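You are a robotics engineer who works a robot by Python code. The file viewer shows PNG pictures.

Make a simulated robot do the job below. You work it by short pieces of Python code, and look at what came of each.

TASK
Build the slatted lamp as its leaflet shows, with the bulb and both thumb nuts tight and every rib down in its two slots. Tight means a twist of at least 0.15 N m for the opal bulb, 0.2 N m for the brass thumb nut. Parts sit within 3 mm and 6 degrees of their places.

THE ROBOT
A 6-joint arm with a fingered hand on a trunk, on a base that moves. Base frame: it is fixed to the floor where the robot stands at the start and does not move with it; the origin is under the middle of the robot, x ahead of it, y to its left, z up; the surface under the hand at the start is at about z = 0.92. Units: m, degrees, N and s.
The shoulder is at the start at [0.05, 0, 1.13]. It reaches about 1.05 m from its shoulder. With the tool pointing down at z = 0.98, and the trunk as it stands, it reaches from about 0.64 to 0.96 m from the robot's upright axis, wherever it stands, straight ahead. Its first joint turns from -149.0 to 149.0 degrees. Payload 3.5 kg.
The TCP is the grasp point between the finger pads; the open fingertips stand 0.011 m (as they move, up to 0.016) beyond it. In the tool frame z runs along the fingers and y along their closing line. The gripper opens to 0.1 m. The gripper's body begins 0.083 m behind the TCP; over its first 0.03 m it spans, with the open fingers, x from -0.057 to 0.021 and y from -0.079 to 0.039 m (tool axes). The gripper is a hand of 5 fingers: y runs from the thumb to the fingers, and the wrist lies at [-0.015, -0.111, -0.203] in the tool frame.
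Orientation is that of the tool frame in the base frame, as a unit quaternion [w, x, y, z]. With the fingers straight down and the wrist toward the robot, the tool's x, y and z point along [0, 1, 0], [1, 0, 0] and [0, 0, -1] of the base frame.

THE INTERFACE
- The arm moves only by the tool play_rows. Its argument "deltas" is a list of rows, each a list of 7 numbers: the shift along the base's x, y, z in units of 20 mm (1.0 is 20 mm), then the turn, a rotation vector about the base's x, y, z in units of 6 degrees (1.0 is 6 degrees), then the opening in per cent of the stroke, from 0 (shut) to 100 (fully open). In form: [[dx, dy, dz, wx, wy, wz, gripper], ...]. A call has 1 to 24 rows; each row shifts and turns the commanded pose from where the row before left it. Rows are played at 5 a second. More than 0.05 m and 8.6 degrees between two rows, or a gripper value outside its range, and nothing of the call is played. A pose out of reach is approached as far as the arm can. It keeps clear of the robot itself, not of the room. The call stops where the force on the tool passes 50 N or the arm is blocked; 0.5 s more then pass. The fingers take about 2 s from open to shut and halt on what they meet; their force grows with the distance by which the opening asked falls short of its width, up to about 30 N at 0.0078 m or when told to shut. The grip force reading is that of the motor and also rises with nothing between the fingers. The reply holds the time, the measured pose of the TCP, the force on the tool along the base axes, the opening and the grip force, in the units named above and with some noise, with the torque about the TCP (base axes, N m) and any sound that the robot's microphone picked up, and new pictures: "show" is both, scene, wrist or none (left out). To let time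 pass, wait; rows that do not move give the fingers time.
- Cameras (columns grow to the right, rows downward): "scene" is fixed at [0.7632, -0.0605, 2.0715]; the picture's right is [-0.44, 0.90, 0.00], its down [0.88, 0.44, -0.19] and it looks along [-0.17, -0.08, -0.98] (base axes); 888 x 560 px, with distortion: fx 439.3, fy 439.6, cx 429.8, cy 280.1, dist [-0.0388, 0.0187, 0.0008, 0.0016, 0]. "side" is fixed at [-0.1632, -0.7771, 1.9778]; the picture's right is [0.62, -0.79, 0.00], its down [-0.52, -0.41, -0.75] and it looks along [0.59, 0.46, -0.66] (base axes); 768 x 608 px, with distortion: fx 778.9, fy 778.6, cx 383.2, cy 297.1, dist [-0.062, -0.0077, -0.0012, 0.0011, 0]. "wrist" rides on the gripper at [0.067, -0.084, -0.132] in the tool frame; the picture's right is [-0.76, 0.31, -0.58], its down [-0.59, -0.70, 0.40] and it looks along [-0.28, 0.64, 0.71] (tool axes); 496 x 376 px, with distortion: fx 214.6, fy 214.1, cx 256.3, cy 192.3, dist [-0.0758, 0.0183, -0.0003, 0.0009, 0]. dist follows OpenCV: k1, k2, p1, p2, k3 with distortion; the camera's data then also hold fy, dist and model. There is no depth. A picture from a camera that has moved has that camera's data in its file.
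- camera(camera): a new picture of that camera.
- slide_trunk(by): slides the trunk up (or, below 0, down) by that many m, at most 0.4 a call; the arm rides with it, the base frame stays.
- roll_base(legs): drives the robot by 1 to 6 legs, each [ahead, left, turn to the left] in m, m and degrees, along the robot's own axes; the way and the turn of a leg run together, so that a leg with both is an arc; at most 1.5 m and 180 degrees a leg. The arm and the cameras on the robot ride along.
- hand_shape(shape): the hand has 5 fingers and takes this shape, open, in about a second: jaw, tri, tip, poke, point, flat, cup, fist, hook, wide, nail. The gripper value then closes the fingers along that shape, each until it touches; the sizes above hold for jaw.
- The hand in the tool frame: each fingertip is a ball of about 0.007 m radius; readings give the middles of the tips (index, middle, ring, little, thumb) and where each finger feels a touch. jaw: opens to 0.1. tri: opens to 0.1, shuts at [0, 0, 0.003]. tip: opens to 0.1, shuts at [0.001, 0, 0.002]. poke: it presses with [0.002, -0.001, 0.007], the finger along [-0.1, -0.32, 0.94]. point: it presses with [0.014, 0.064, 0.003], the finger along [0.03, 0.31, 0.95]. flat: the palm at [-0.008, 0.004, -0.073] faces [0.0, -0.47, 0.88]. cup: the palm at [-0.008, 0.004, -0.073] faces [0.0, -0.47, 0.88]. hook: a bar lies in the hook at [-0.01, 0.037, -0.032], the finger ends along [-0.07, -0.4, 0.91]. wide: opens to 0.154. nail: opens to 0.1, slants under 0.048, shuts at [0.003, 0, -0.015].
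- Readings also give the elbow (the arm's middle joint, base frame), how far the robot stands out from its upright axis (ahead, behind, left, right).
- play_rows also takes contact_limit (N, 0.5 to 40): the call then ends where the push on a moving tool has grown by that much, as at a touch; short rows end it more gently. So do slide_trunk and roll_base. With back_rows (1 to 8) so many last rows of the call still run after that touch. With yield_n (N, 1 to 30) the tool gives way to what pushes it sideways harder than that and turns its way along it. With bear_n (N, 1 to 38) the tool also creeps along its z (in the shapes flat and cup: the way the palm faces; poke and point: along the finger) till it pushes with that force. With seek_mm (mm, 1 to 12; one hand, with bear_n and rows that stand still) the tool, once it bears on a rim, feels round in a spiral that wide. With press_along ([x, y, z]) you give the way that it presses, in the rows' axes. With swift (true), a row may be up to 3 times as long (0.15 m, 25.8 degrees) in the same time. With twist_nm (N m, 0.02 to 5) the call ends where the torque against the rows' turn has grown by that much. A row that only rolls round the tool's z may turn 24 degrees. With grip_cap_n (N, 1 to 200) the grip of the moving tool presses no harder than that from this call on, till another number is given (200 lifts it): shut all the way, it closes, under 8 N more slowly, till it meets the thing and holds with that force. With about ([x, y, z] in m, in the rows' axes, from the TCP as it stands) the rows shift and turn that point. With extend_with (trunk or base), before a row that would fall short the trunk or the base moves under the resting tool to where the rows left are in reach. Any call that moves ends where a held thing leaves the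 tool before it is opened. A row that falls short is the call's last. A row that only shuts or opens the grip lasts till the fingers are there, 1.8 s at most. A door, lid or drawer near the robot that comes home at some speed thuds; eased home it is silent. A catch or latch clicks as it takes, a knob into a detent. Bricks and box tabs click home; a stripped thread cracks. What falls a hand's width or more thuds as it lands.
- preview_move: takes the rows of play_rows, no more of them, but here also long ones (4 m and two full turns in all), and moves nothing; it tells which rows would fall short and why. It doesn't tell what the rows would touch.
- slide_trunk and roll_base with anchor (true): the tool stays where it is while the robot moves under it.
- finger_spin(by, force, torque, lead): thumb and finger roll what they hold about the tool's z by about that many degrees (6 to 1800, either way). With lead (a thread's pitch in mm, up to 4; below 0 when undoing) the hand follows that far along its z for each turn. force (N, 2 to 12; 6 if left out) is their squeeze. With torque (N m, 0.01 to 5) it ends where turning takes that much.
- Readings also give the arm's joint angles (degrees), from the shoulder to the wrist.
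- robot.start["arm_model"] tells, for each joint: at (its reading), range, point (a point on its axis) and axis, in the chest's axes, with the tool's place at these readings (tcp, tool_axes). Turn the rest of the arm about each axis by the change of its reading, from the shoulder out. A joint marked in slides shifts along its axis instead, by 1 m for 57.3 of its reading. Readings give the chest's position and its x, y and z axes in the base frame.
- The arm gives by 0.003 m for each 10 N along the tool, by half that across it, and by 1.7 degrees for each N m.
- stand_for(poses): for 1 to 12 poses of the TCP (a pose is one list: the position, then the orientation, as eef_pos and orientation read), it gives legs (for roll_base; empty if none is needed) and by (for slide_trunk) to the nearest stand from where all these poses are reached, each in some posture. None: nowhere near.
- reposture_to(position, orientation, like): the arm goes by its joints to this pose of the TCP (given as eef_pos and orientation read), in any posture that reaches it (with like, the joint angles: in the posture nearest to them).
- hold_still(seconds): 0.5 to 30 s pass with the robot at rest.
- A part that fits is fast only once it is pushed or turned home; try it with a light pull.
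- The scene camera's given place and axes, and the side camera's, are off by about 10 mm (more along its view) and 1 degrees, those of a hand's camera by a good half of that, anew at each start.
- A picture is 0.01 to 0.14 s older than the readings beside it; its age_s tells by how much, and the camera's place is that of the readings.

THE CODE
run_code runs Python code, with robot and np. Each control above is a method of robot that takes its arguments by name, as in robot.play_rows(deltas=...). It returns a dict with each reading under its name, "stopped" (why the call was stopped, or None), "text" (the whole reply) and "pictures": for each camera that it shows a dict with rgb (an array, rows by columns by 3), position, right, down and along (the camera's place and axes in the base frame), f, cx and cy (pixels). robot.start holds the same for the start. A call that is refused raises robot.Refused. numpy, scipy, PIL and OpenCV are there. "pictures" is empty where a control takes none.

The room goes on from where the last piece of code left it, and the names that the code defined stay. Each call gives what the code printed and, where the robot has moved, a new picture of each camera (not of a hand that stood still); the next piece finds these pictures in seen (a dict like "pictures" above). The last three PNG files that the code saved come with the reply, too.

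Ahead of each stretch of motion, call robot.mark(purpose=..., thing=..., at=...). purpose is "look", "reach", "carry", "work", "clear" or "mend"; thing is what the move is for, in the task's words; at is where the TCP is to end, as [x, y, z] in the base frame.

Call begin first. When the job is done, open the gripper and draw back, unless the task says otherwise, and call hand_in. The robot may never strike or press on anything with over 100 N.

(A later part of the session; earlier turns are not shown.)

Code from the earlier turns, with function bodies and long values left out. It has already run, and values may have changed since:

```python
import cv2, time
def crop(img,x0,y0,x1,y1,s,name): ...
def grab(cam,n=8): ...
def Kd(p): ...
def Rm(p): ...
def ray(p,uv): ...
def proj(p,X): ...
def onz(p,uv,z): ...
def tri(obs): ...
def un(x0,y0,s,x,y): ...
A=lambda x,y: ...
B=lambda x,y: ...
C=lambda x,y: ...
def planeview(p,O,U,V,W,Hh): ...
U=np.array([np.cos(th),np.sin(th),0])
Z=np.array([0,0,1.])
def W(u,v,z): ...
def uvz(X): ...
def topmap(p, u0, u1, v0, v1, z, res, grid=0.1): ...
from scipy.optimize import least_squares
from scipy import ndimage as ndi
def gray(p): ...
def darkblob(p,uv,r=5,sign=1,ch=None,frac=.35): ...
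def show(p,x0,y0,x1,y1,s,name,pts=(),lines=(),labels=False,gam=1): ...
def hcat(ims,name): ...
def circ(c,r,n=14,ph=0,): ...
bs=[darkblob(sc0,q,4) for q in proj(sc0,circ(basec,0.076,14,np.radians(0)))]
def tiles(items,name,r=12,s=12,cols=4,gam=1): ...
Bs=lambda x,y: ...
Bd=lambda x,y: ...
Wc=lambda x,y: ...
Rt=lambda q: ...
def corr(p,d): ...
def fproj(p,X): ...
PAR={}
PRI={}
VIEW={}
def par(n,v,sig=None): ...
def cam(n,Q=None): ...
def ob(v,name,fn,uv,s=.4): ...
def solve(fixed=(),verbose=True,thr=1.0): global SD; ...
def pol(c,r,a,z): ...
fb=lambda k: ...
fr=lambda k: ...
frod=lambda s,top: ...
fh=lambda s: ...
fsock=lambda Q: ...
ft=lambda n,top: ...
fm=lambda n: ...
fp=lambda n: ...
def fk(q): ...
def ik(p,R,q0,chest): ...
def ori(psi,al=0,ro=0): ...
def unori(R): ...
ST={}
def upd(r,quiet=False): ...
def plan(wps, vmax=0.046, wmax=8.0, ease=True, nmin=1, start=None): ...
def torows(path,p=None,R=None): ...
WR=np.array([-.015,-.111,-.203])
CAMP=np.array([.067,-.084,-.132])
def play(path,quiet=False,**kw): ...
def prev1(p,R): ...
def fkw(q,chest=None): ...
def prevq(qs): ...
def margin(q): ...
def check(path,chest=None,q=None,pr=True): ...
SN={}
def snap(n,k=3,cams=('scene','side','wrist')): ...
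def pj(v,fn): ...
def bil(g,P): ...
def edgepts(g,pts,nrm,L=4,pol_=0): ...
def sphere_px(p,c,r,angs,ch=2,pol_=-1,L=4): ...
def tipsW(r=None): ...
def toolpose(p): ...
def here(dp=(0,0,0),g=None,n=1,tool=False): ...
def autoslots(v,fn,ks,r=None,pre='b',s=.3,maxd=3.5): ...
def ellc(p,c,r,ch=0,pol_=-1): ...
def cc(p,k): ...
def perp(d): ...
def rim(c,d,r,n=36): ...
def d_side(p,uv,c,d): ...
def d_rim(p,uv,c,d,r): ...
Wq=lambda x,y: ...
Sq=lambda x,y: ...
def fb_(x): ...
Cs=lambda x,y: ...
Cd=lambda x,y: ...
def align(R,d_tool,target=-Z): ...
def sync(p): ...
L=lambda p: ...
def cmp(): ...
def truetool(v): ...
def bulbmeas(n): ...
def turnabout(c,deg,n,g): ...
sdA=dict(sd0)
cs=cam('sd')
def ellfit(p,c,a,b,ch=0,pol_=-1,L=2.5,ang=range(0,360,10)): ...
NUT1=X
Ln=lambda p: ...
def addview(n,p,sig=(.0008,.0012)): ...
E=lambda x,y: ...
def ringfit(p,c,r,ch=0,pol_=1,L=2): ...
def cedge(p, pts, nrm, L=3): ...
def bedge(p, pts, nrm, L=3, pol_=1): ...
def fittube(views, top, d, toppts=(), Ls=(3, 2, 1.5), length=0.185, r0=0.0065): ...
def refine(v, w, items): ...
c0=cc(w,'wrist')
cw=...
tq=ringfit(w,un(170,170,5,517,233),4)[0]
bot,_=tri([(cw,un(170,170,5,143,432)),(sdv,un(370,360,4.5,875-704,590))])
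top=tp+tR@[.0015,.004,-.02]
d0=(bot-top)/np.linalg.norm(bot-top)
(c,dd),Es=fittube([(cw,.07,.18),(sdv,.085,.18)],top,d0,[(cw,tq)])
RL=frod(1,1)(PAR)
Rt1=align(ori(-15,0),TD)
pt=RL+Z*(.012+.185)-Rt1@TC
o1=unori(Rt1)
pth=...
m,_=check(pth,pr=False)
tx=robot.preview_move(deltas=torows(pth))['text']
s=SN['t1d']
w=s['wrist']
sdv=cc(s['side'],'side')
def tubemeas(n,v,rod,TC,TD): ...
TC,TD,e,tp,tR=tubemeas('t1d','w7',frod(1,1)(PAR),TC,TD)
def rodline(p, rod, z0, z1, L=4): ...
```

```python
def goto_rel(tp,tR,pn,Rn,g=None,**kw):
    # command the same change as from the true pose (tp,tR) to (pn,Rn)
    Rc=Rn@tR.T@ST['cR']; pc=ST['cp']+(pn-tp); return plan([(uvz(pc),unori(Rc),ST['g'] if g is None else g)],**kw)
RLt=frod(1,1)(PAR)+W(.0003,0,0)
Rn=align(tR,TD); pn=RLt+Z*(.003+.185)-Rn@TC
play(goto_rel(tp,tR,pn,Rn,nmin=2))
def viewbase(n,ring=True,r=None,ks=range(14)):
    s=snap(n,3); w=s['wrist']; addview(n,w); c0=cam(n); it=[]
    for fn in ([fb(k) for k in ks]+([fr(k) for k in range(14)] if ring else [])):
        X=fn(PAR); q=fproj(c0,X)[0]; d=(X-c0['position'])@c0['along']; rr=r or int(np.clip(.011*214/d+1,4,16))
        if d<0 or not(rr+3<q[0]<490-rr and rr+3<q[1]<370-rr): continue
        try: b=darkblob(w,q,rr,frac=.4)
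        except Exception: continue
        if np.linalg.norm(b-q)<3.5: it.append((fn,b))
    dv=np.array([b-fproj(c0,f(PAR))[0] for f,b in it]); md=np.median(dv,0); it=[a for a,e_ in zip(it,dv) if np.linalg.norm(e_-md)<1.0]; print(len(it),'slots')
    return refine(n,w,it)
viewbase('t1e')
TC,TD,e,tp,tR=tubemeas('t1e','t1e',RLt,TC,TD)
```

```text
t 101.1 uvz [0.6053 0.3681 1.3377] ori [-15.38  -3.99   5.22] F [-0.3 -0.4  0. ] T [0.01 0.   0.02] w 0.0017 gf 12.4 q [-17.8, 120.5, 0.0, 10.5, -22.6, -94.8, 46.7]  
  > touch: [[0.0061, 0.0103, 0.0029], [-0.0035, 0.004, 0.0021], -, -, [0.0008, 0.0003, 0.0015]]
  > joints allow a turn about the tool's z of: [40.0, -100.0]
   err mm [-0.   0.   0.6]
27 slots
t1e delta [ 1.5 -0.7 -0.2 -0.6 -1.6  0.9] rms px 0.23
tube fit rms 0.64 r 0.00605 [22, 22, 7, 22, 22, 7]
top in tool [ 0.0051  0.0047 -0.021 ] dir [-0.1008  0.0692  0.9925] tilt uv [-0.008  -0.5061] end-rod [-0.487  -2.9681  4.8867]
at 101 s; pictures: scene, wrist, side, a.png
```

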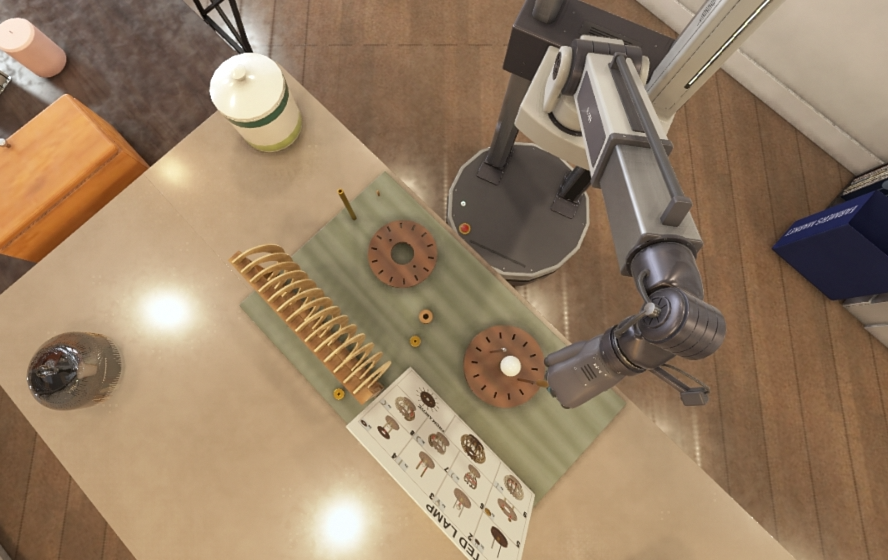

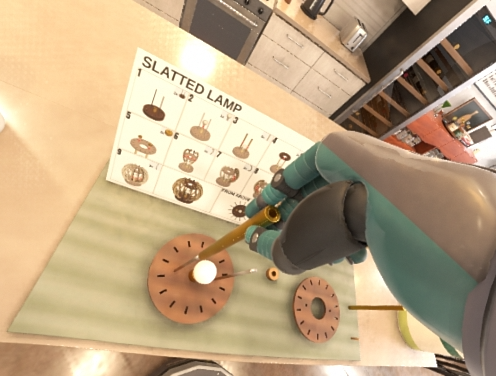

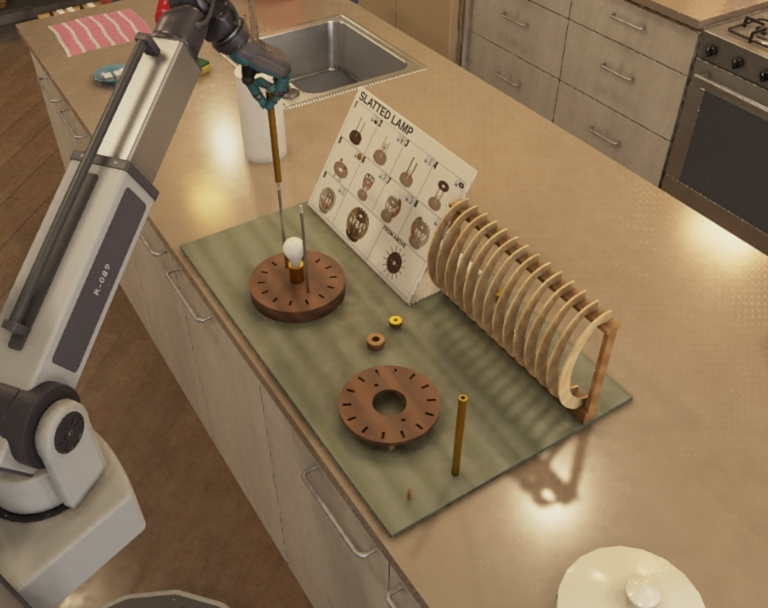

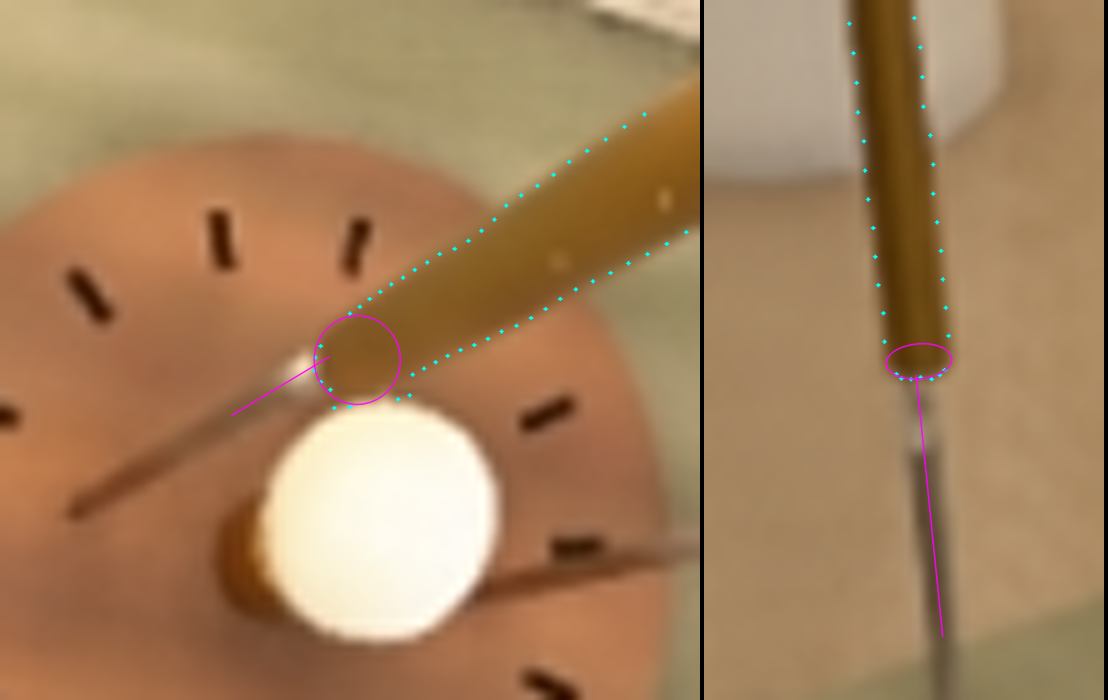

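```python
s=SN['t1e']; sdv=cc(s['side'],'side'); print(rodline(cam('t1e'),RLt,.015,.06),rodline(sdv,RLt,.02,.06))
for n,v in(('t1d','w7'),('t1e','t1e')):
    tp_,tR_=truetool(v); print(n,uvz(tp_),unori(tR_),uvz(SN[n]['r']['eef_pos']),uvz(toolpose(SN[n]['wrist'])[0]))
print(uvz(ST['cp']),unori(ST['cR']))
q=fproj(cam('t1e'),e)[0]; show(s['wrist'],q[0]-35,q[1]-35,q[0]+35,q[1]+35,14,'a.png')
```

```text
(np.float64(-0.6706038800236204), array([0.72, 0.7 ])) (np.float64(0.022773599316592036), array([-0.91,  0.41]))
t1d [0.6123 0.3682 1.3424] [-15.2668  -3.6207   4.137 ] [0.6125 0.3673 1.3426] [0.6117 0.3673 1.3427]
t1e [0.6072 0.3667 1.3377] [-15.2513  -3.8634   5.2939] [0.6053 0.3681 1.3377] [0.6063 0.368  1.3364]
[0.6053 0.3681 1.3371] [-15.1511  -3.9007   5.4775]
at 101 s; pictures: a.png
```

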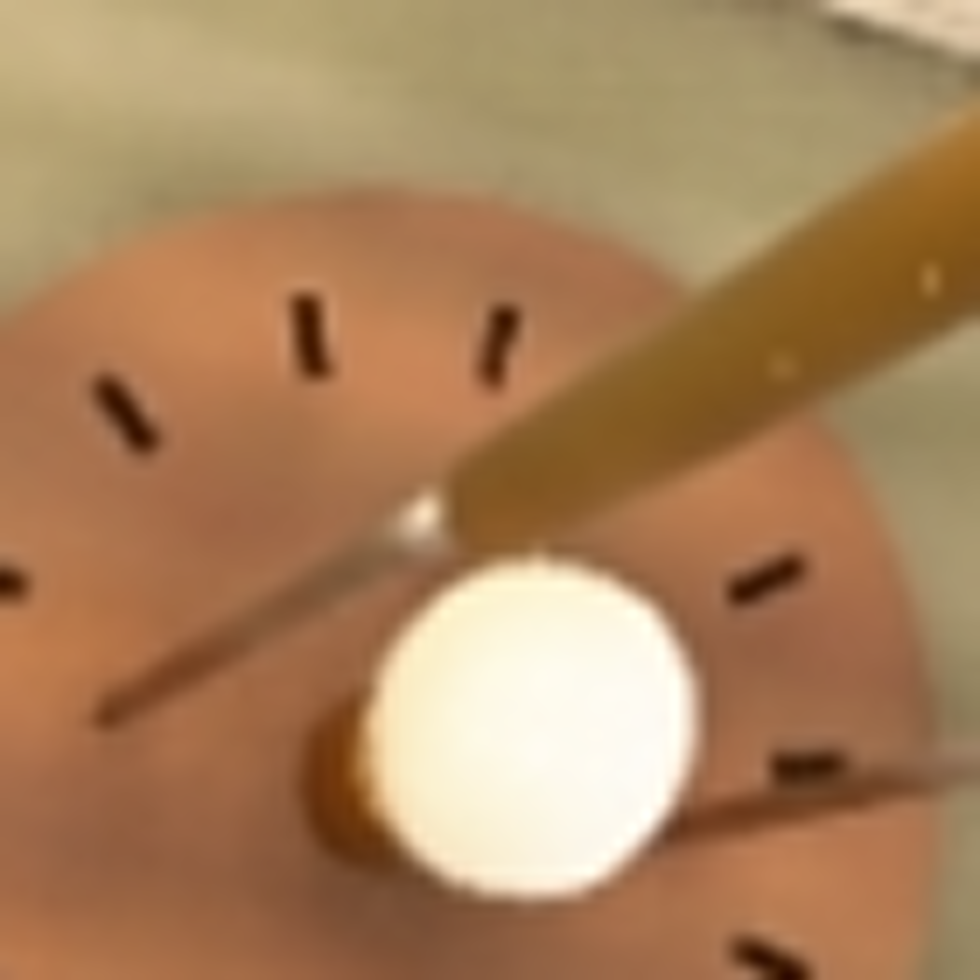

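```python
robot.mark(purpose='carry',thing='brass tube',at=(ST['cp']-Z*.21).tolist())
a=here((.0003,.0028,-.0005)); pth=a+[(a[0][0]-Z*.004*(i+1),a[0][1],0) for i in range(5)]
play(pth,contact_limit=3)
s=snap('t1f',2,('wrist','side')); q=fproj(cc(s['wrist'],'wrist'),RLt)[0]; q2=fproj(cs,RLt)[0]
hcat([show(s['wrist'],q[0]-50,q[1]-60,q[0]+90,q[1]+40,6,None),show(s['side'],q2[0]-25,q2[1]-90,q2[0]+25,q2[1]+40,5,None)],'a.png')
```

```text
t 102.4 uvz [0.6076 0.3706 1.3326] ori [-15.38  -3.99   5.22] F [-1.6 -0.  -1. ] T [ 0.02  0.01 -0.01] w 0.0021 gf 12.3 q [-18.0, 120.0, 0.0, 10.5, -22.7, -94.4, 47.0] STOP: stopped in row 4: the force on the tool changed by as much as was asked; the commanded pose now lies on the row's line, as far along as the tool got
  > touch: [[0.0062, 0.0111, 0.0035], [-0.0038, 0.0046, 0.0028], -, -, [0.001, 0.0001, 0.0015]]
  > joints allow a turn about the tool's z of: [40.0, -100.0]
  > stopped in row 4: the force on the tool changed by as much as was asked; the commanded pose now lies on the row's line, as far along as the tool got
   err mm [ 2.  -0.3 16. ]
at 102 s; pictures: scene, wrist, side, a.png
```

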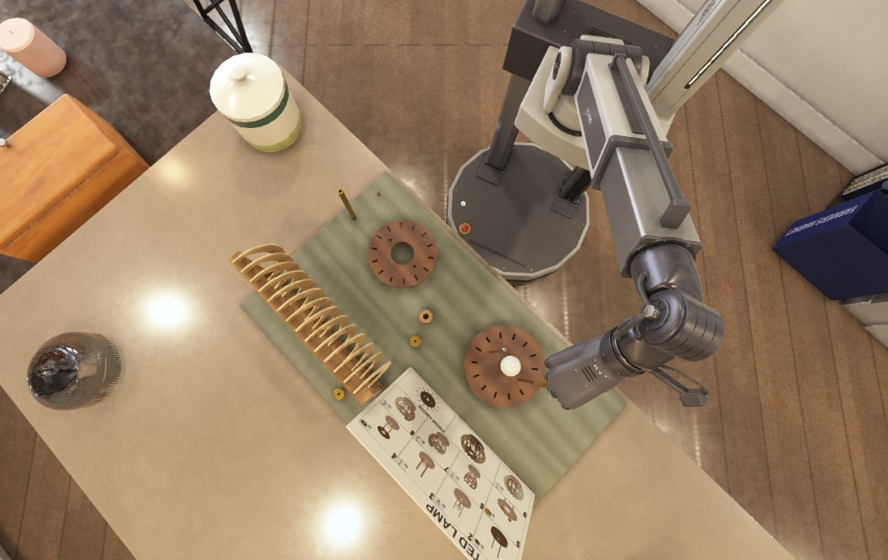

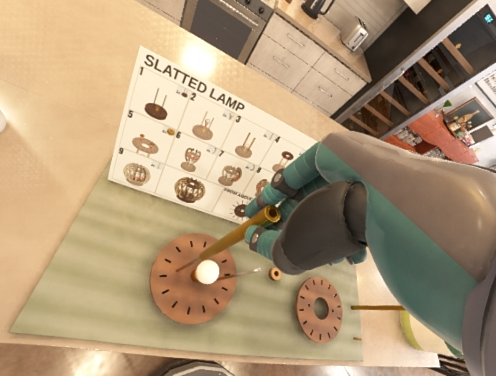

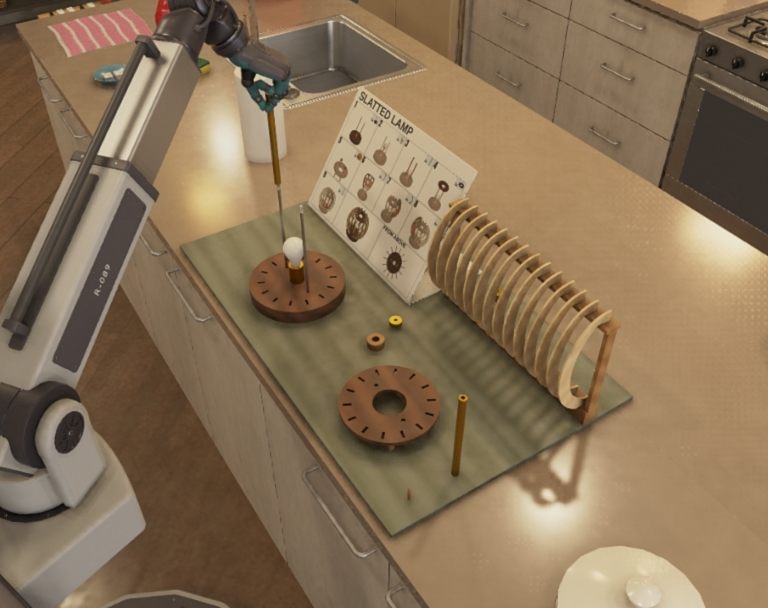

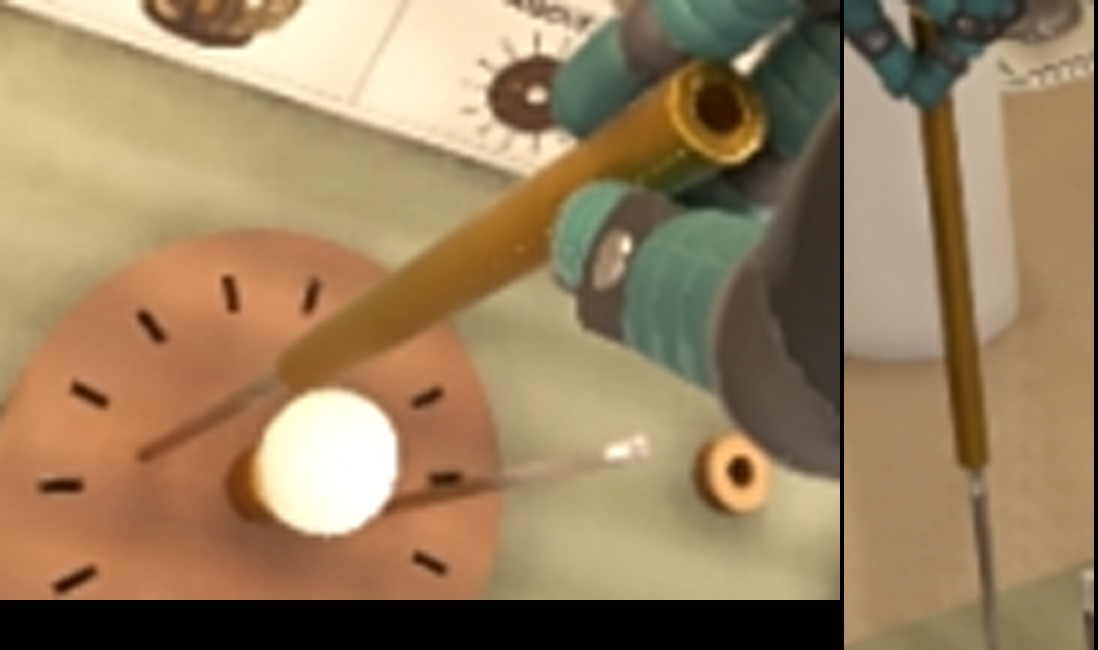

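```python
del VIEW['t1e']
viewbase('t1f')
TC,TD,e,tp,tR=tubemeas('t1f','t1f',RLt,TC,TD)
s=SN['t1f']; sdv=cc(s['side'],'side'); print(rodline(cam('t1f'),RLt,.015,.06),rodline(sdv,RLt,.02,.06))
print(uvz(tp),unori(tR))
```

```text
27 slots
t1f delta [-0.1  0.2  0.6 -0.   0.3 -0.8] rms px 0.16
tube fit rms 0.68 r 0.00606 [22, 22, 7, 22, 22, 7]
top in tool [ 0.0054  0.0046 -0.0215] dir [-0.1076  0.0674  0.9919] tilt uv [-0.3029 -0.8409] end-rod [-0.9125  0.1535 -0.8258]
(np.float64(0.17628679219631474), array([0.74, 0.67])) (np.float64(0.04049252931285047), array([-0.91,  0.41]))
[0.6077 0.3706 1.3315] [-15.2813  -3.9559   5.2843]
at 102 s; pictures: a.png
```

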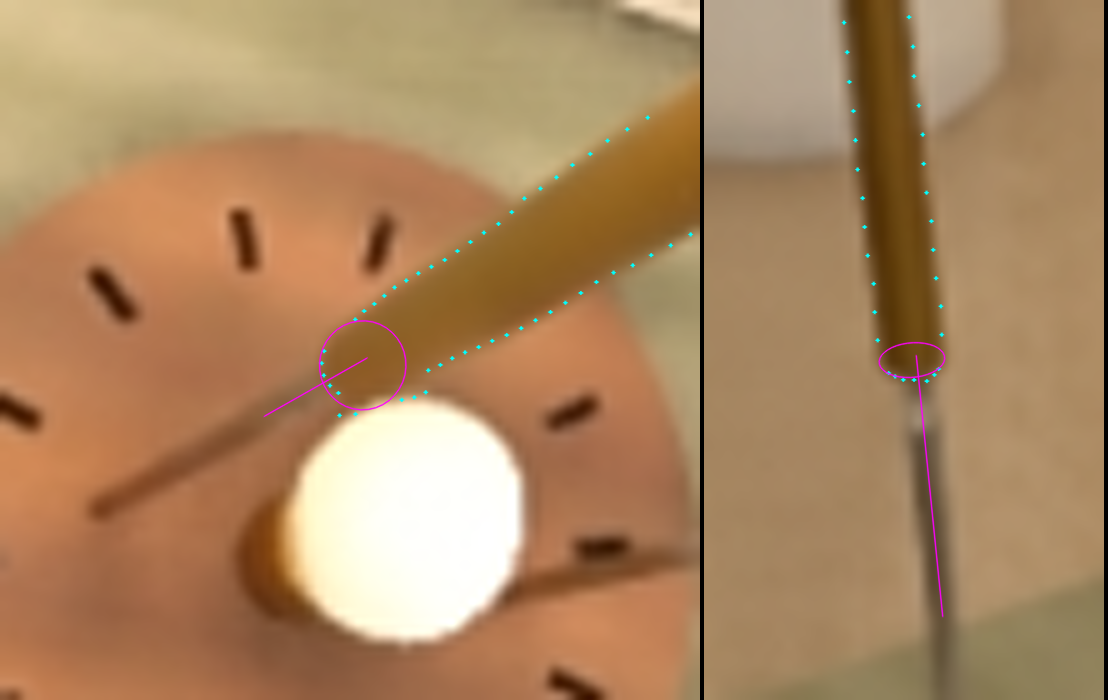

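```python
ST['cp']=ST['p'].copy()
a=here((.0011,.0003,.0006)); pth=a+[(a[0][0]-Z*d,a[0][1],0) for d in (.001,.003,.006,.010,.015,.02)]
play(pth,contact_limit=3)
s=snap('t1g',2,('wrist','side')); q=fproj(cc(s['wrist'],'wrist'),RLt)[0]; q2=fproj(cs,RLt)[0]
hcat([show(s['wrist'],q[0]-50,q[1]-60,q[0]+90,q[1]+40,6,None),show(s['side'],q2[0]-25,q2[1]-90,q2[0]+25,q2[1]+40,5,None)],'a.png')
```

```text
t 104.2 uvz [0.6079 0.3712 1.3143] ori [-15.38  -3.99   5.22] F [ 0.1 -0.7 -1. ] T [0.02 0.01 0.  ] w 0.0017 gf 11.5 q [-18.0, 118.6, 0.0, 10.1, -22.6, -93.0, 47.5]  
  > touch: [[0.0057, 0.0113, 0.0027], [-0.0038, 0.0044, 0.0022], -, -, [0.0013, -0.0001, 0.0017]]
  > joints allow a turn about the tool's z of: [40.0, -100.0]
   err mm [-0.9  0.3  1.1]
at 104 s; pictures: scene, wrist, side, a.png
```

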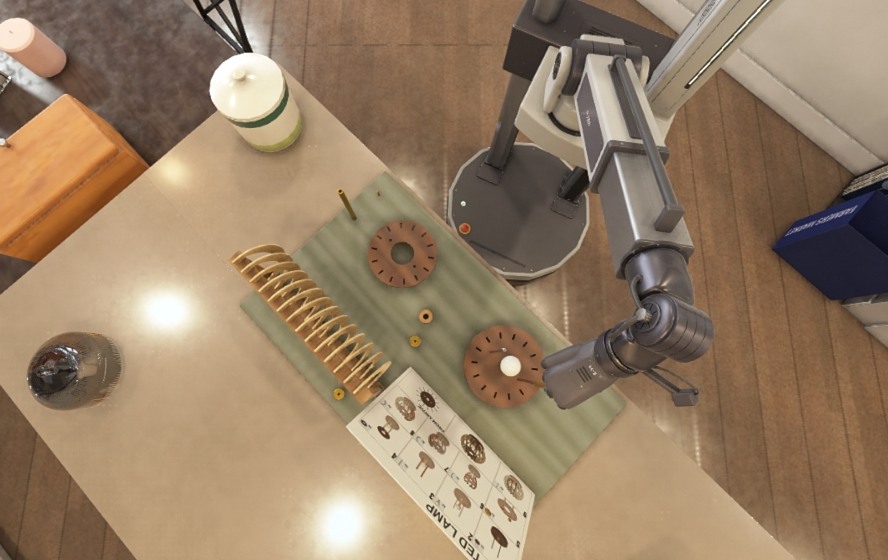

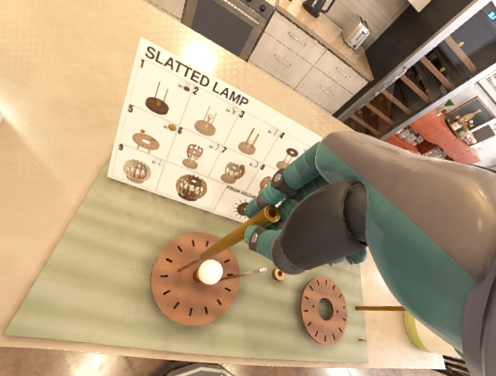

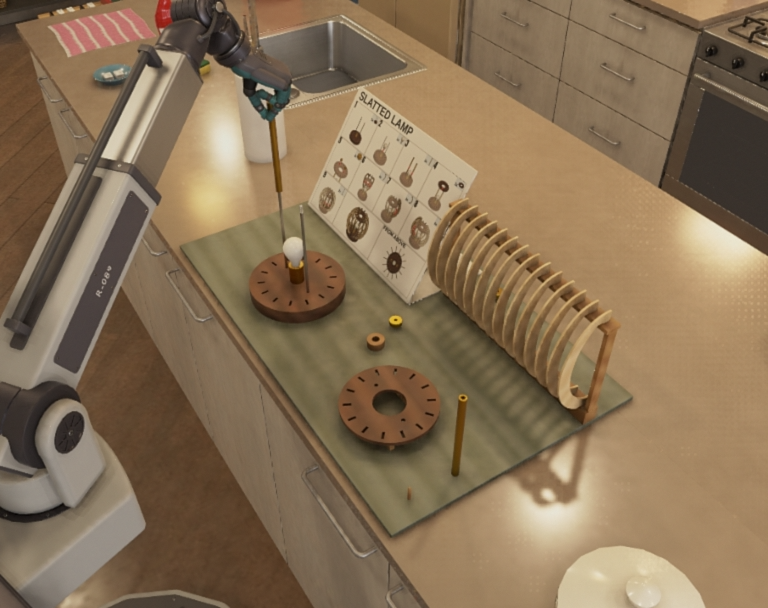

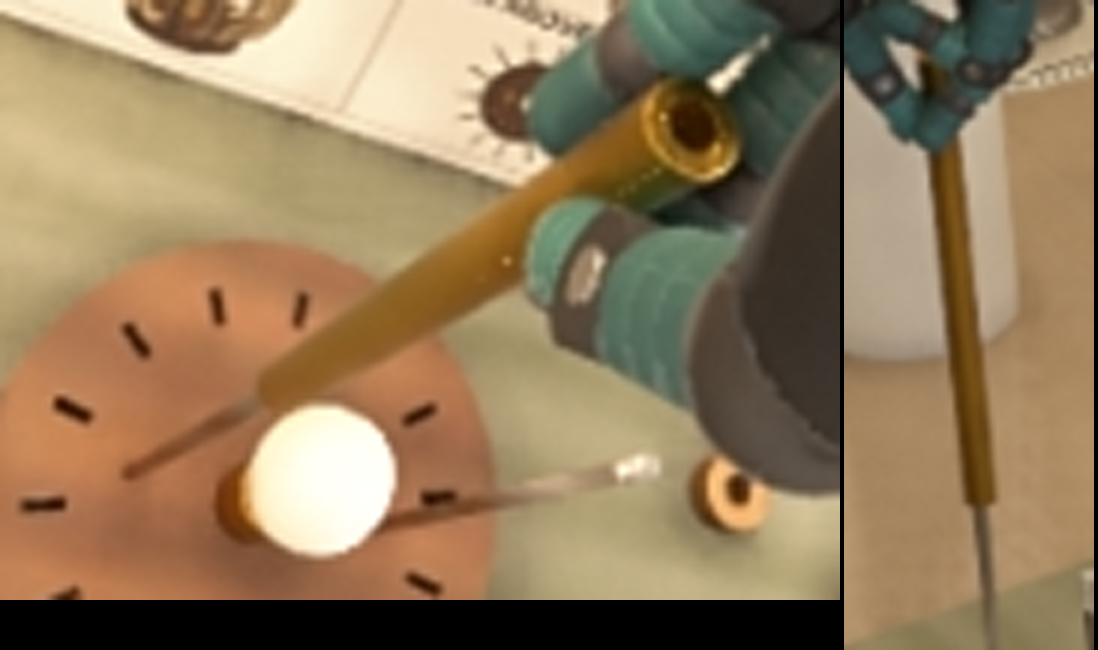

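```python
p0=uvz(ST['cp']); o=unori(ST['cR'])
play(plan([(p0+[-.0008,-.0027,-.04],o,0),(p0+[-.0008,-.0027,-.178],o,0)],vmax=.02))
if not ST['r']['stopped']:
    play(here((0,0,-.018),n=5),contact_limit=3)
s=snap('t1h',2)
hcat([show(s['wrist'],100,130,330,376,3,None),show(s['side'],230,150,350,330,4,None)],'a.png')
```

```text
t 106.7 uvz [0.6097 0.3691 1.1356] ori [-15.38  -3.99   5.22] F [ 0.2 -1.1  0.1] T [0.01 0.01 0.02] w 0.0019 gf 12.3 q [-17.8, 103.3, 0.0, 6.3, -23.0, -78.9, 53.3]  
  > touch: [[0.0062, 0.0089, 0.0027], [-0.0042, 0.0043, 0.0016], -, -, [0.0008, -0.0002, 0.0009]]
  > joints allow a turn about the tool's z of: [60.0, -100.0]
   err mm [1.8 0.9 0.4]
t 108.2 uvz [0.6076 0.3682 1.1258] ori [-15.38  -3.99   5.22] F [ 0.2 -0.3 -0.2] T [ 0.06 -0.01  0.03] w 0.0019 gf 12.3 q [-17.8, 102.3, 0.0, 6.1, -23.0, -77.9, 53.7] STOP: stopped in row 5: the force on the tool changed by as much as was asked; the commanded pose now lies on the row's line, as far along as the tool got
  > touch: [[0.0061, 0.0094, 0.0037], [-0.0039, 0.0044, 0.0007], -, -, [0.0013, 0.0008, 0.0023]]
  > joints allow a turn about the tool's z of: [60.0, -100.0]
  > stopped in row 5: the force on the tool changed by as much as was asked; the commanded pose now lies on the row's line, as far along as the tool got
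   err mm [-0.3 -0.   8.6]
at 108 s; pictures: scene, wrist, side, a.png
```

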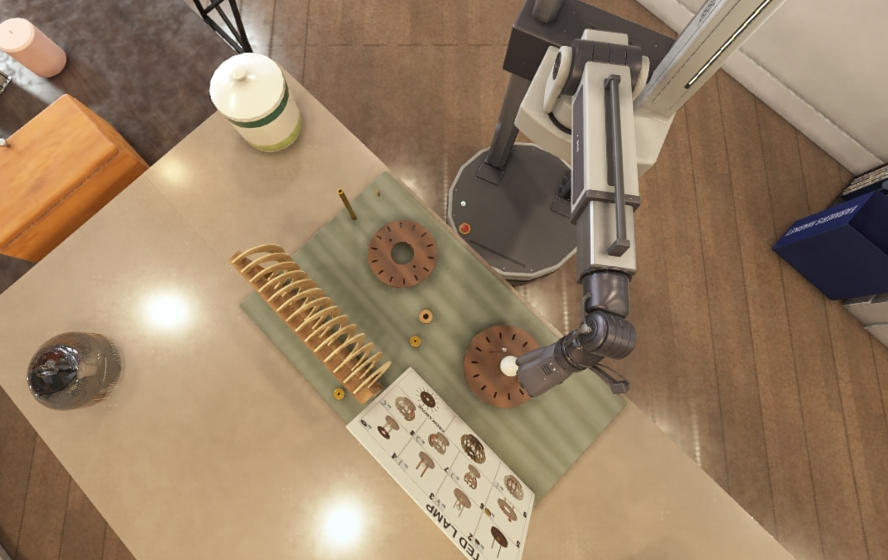

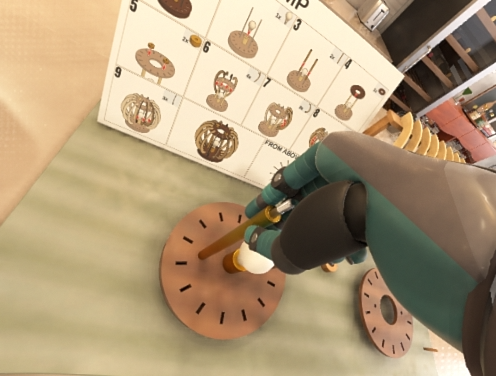

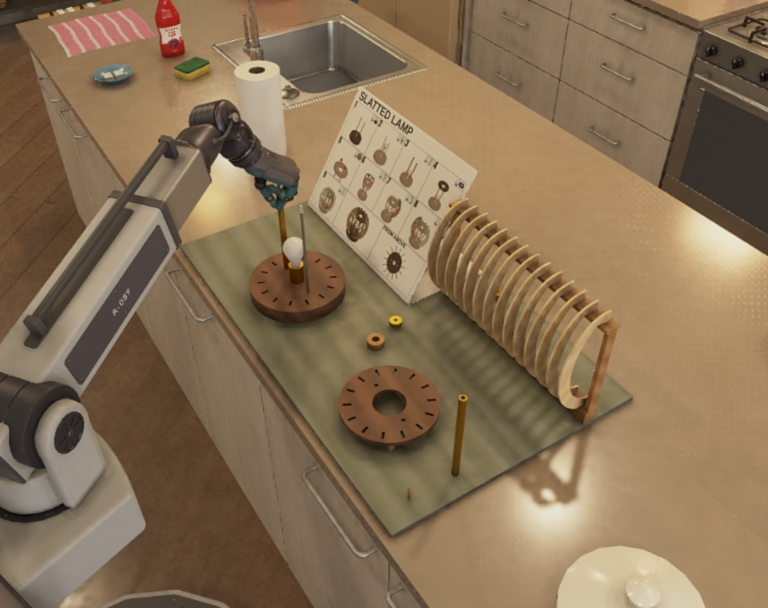

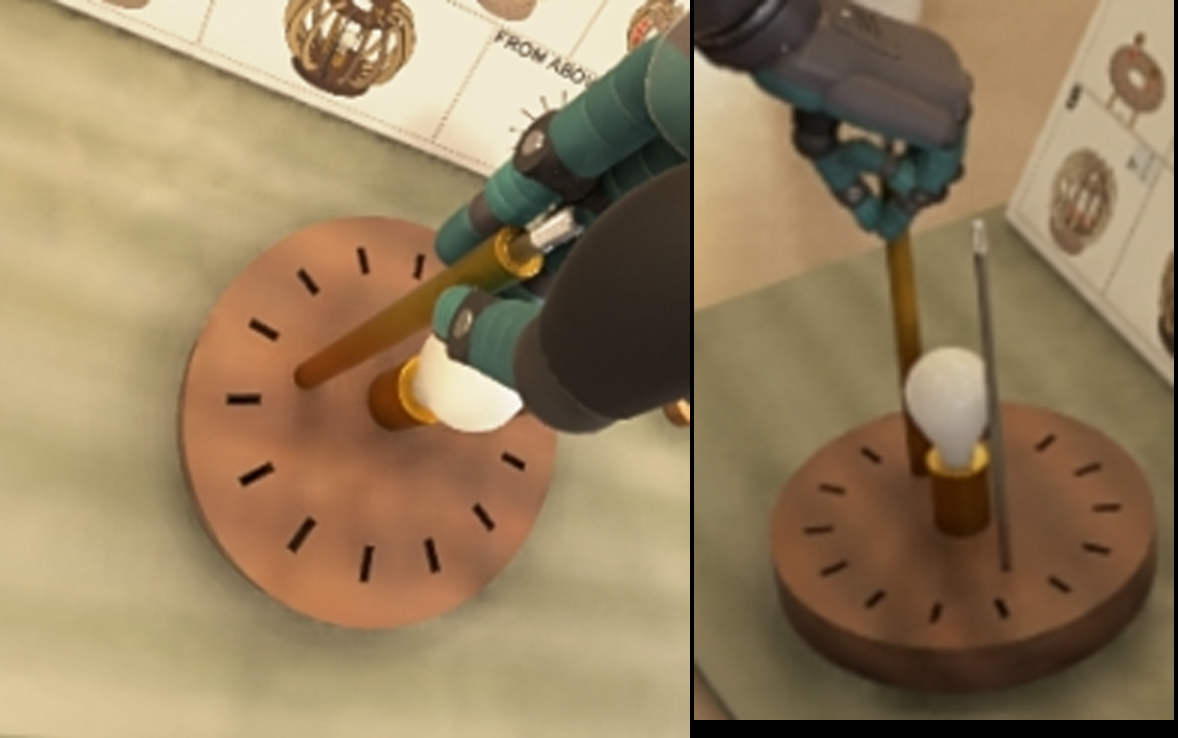

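```python
p0=uvz(ST['cp']); o=unori(ST['cR'])
a=here(g=30); up=plan([(p0+[0,0,.07],o,32)],start=a[-1],vmax=.035,ease=False)
lk=plan([((.665,.29,1.215),(0,8,3),36),((.70,.17,1.15),(24,26),38),((.70,.08,1.0),(50,45),38)],start=up[-1])
m,_=check(a+up+lk,pr=False); tx=robot.preview_move(deltas=torows(a+up+lk))['text']; print(m,len(a+up+lk),tx)
for p,R,g in lk: print(uvz(p).round(3),unori(R).round(0),'cam',uvz(p+R@CAMP).round(3),'wrist',uvz(p+R@WR).round(3),'thumbMCP',uvz(p+R@[0,-.05,-.05]).round(3))
```

```text
2.9143060096376523 16 every row is in reach
fingertips at the last pose, as now bent (base frame): [[0.693, -0.138, 1.006], [0.695, -0.159, 0.996], [0.655, -0.199, 1.023], [0.657, -0.208, 1.03], [0.685, -0.153, 0.993]]
[0.624 0.35  1.204] [-12.  -1.   5.] cam [0.556 0.421 1.343] wrist [0.513 0.341 1.408] thumbMCP [0.575 0.356 1.255]
[0.648 0.319 1.213] [-6.  4.  4.] cam [0.563 0.387 1.343] wrist [0.523 0.304 1.407] thumbMCP [0.595 0.322 1.259]
[0.665 0.289 1.215] [0. 8. 3.] cam [0.563 0.349 1.337] wrist [0.527 0.264 1.399] thumbMCP [0.609 0.286 1.257]
[0.678 0.258 1.208] [ 6. 13.  2.] cam [0.561 0.308 1.321] wrist [0.528 0.22  1.381] thumbMCP [0.619 0.25  1.246]
[0.689 0.226 1.193] [12. 17.  1.] cam [0.559 0.265 1.295] wrist [0.531 0.174 1.354] thumbMCP [0.628 0.212 1.226]
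[0.697 0.196 1.172] [18. 22.  0.] cam [0.556 0.22  1.264] wrist [0.533 0.126 1.32 ] thumbMCP [0.635 0.176 1.2  ]
[0.7   0.169 1.15 ] [24. 26.  0.] cam [0.551 0.176 1.231] wrist [0.534 0.079 1.283] thumbMCP [0.639 0.142 1.172]
[0.7   0.146 1.124] [30. 31.  0.] cam [0.546 0.134 1.195] wrist [0.536 0.033 1.243] thumbMCP [0.641 0.111 1.142]
[0.7   0.124 1.092] [36. 35. -0.] cam [0.544 0.093 1.152] wrist [ 0.541 -0.011  1.195] thumbMCP [0.644 0.082 1.104]
[0.7   0.103 1.055] [42. 39.  0.] cam [0.545 0.053 1.104] wrist [ 0.551 -0.052  1.142] thumbMCP [0.648 0.056 1.062]
[0.7   0.086 1.016] [48. 43.  0.] cam [0.548 0.019 1.054] wrist [ 0.563 -0.087  1.087] thumbMCP [0.653 0.034 1.018]
[0.7  0.08 1.  ] [50. 45.  0.] cam [0.55  0.006 1.034] wrist [ 0.569 -0.1    1.065] thumbMCP [0.655 0.026 1.   ]
at 108 s; pictures: scene, wrist, side
```

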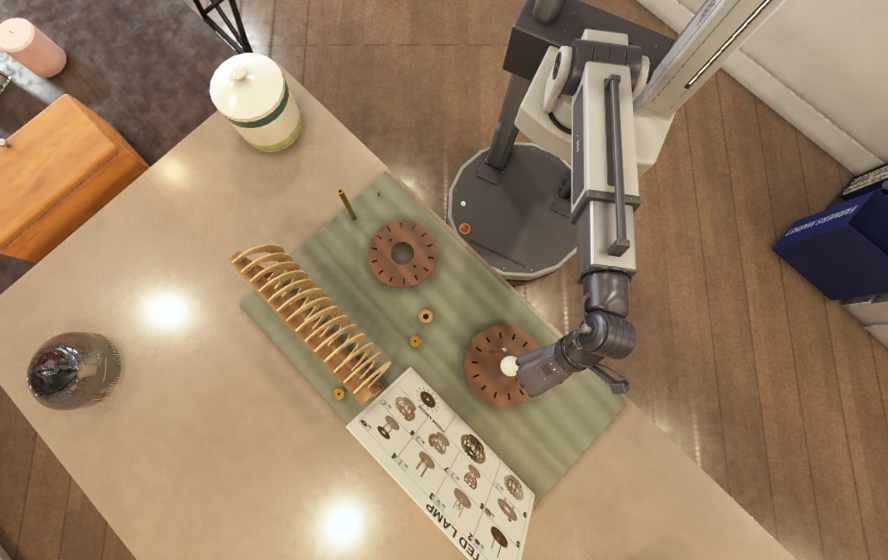

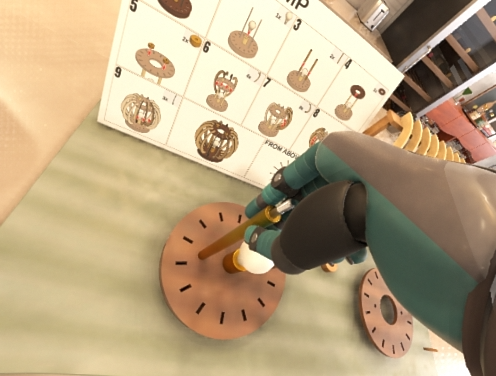

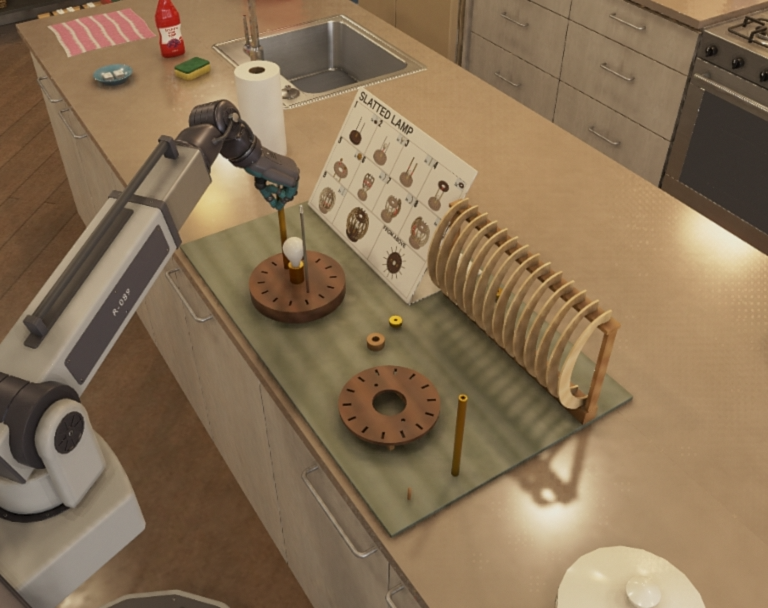

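```python
robot.mark(purpose='clear',thing='brass tube',at=up[-1][0].tolist())
play(a+up)
robot.mark(purpose='look',thing='brass thumb nut',at=lk[-1][0].tolist())
play(lk); s=snap('n0',6); w=s['wrist']; q=fproj(cc(w,'wrist'),NUT1)[0]
show(w,0,0,496,376,2.6,'a.png'); show(w,q[0]-30,q[1]-28,q[0]+30,q[1]+28,16,'b.png',gam=.8)
```

```text
t 110.6 uvz [0.6083 0.3695 1.1941] ori [-15.38  -3.99   5.22] F [0.1 0.4 1. ] T [-0.01 -0.01  0.02] w 0.032 gf 0.0 q [-17.8, 108.7, 0.0, 7.2, -22.7, -83.9, 51.2]  
  > joints allow a turn about the tool's z of: [50.0, -100.0]
   err mm [ 0.6  1.3 -1.7]
t 114.1 uvz [0.7007 0.0814 1.0003] ori [50.29 44.7  -0.09] F [ 0.3 -0.1  0.2] T [ 0.01 -0.01  0.01] w 0.0375 gf 0.1 q [31.4, 75.1, 0.0, 4.3, 88.6, -61.5, -102.7]  
  > joints allow a turn about the tool's z of: [50.0, -100.0]
   err mm [0.7 1.4 0.3]
at 114 s; pictures: scene, wrist, side, a.png, b.png
```

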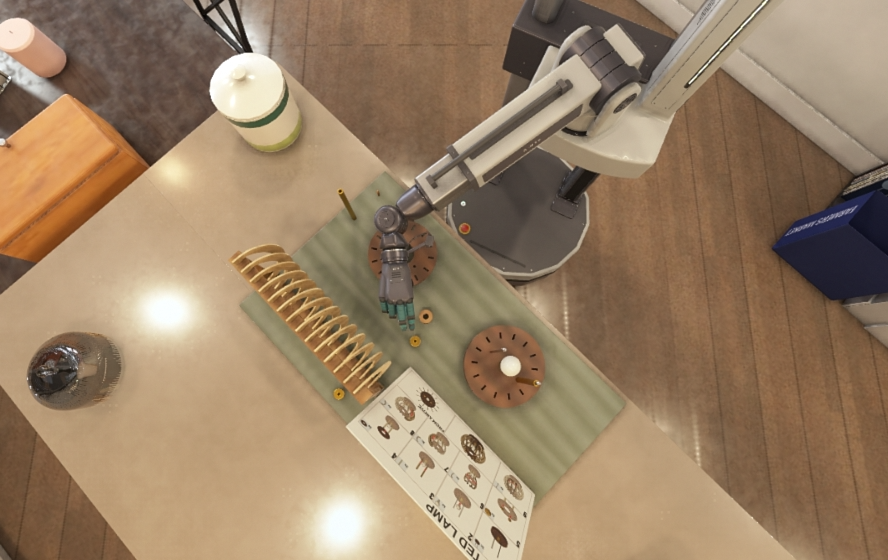

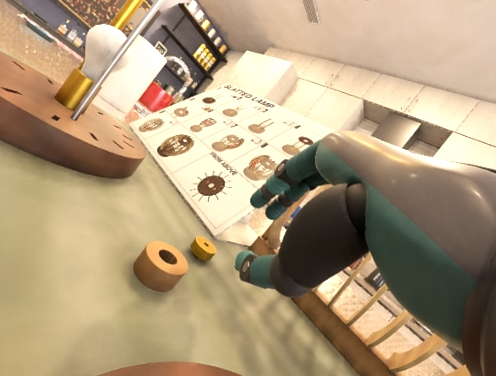

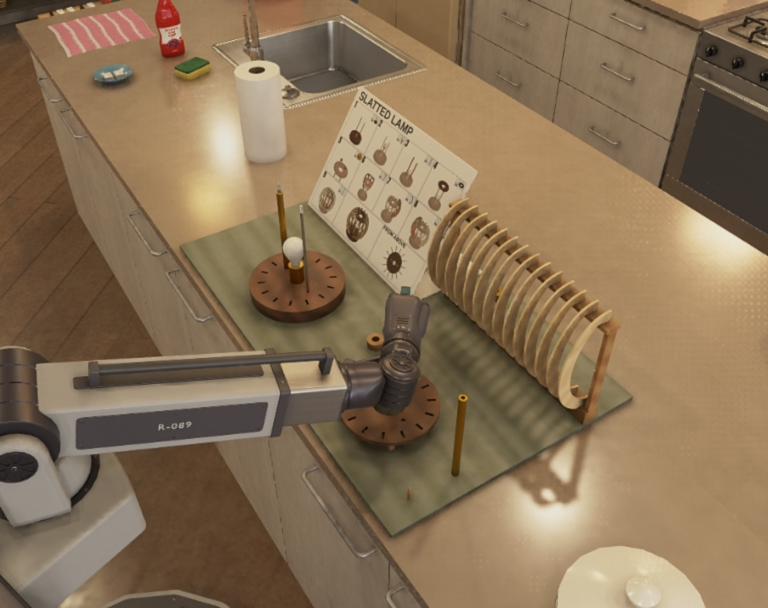

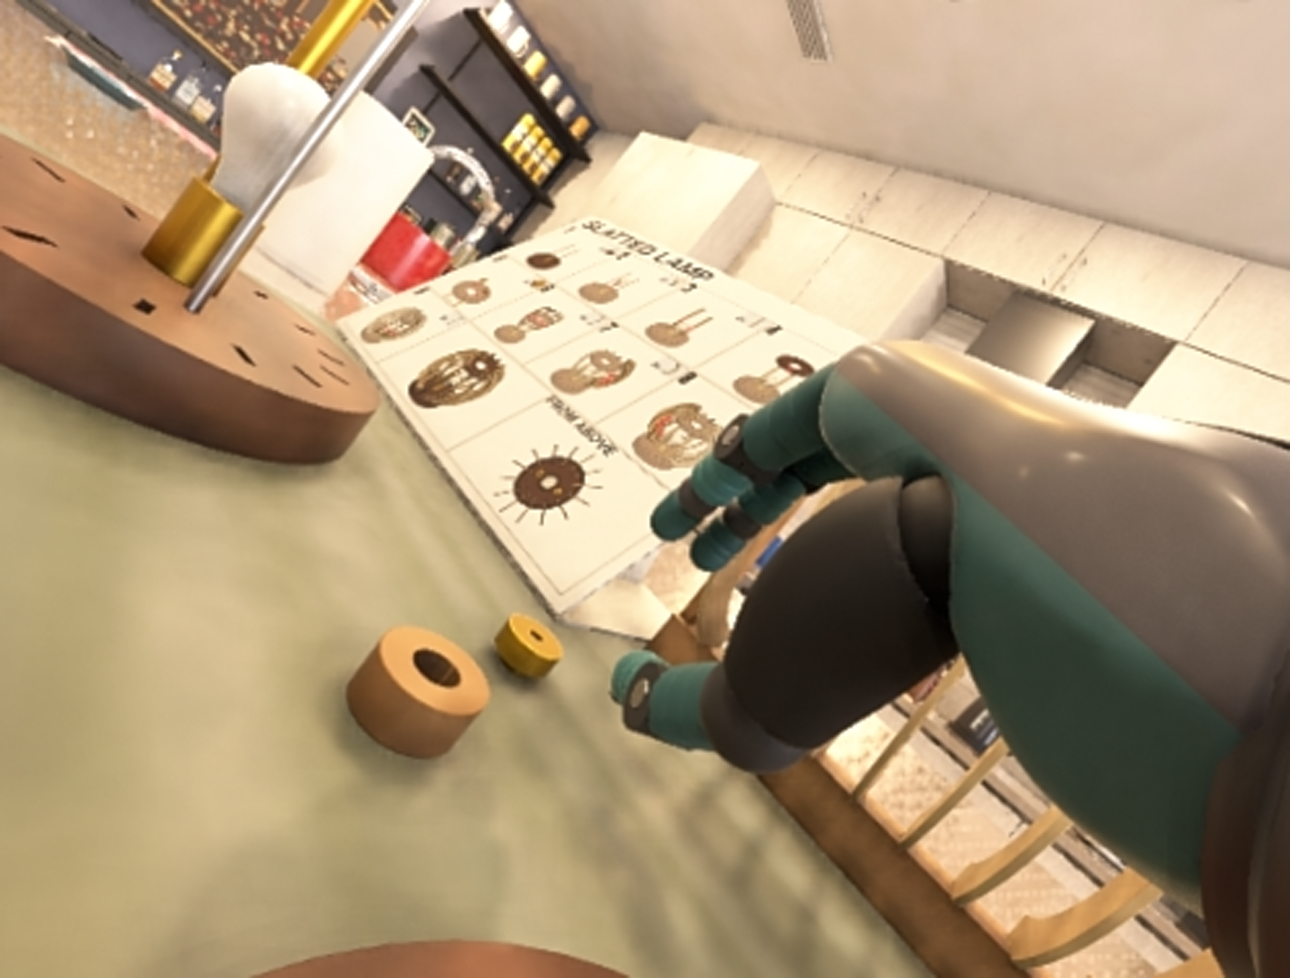

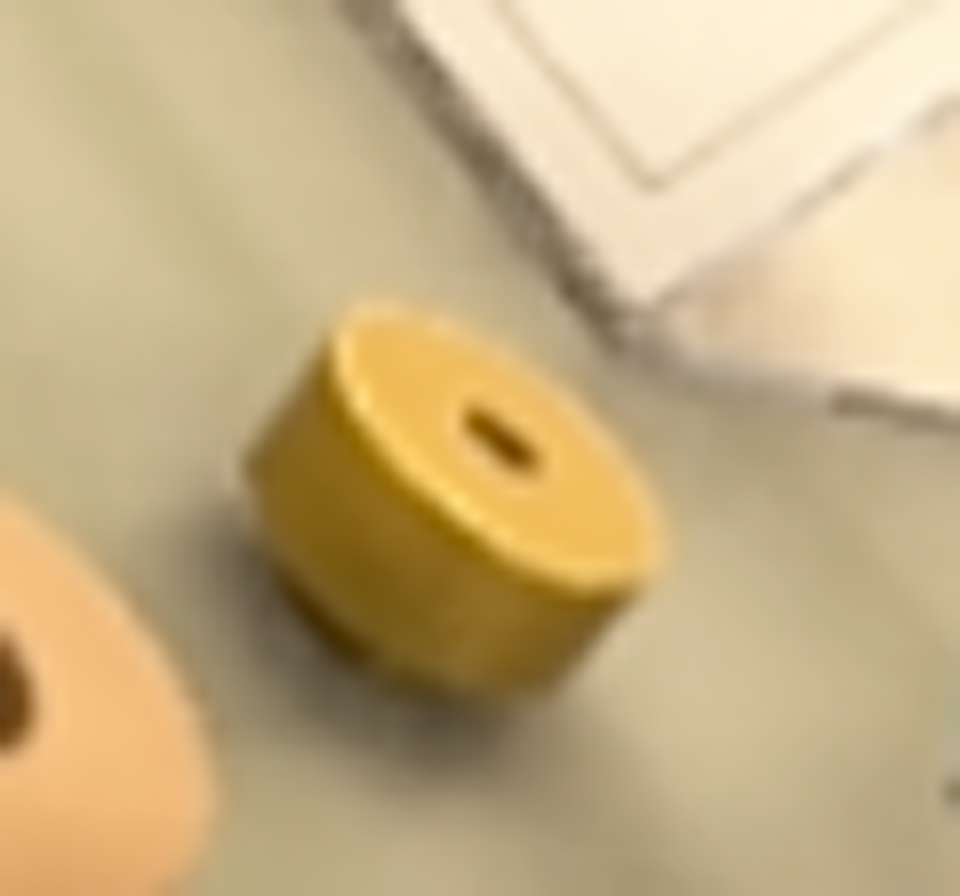

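```python
for n in ['rib0','rib13','rail']: print(n,uvz(PAR[n]))
def sideplane(p,v,u0,u1,z0,z1,res):
    Wd=int(round((u1-u0)/res)); Hh=int(round((z1-z0)/res)); im=planeview(p,W(u0,v,z1),U*(u1-u0),-Z*(z1-z0),Wd,Hh).copy()
    for u in np.arange(np.ceil(u0/.02)*.02,u1,.02):
        x=int((u-u0)/res); cv2.putText(im,'%.2f'%u,(x-14,10),0,.33,(255,255,255),1)
        for z in np.arange(np.ceil(z0/.02)*.02,z1,.02): cv2.circle(im,(x,int((z1-z)/res)),1,(0,255,255),-1)
    for z in np.arange(np.ceil(z0/.02)*.02,z1,.02): cv2.putText(im,'%.2f'%z,(0,int((z1-z)/res)+3),0,.33,(255,255,255),1)
    return im
v0=uvz(PAR['rib0'])[1]-.002
hcat([sideplane(cc(sdA,'side'),v0,.76,.90,.92,1.19,.0003),sideplane(cam('w1'),v0,.76,.90,.92,1.19,.0003),sideplane(cam('sc'),v0+.004,.76,.90,.92,1.19,.0003)],'a.png')
```

```text
rib0 [ 0.8781 -0.2374  1.1705]
rib13 [0.8805 0.1275 1.1704]
rail [ 0.8835 -0.2563  1.1526]
at 114 s; pictures: a.png
```

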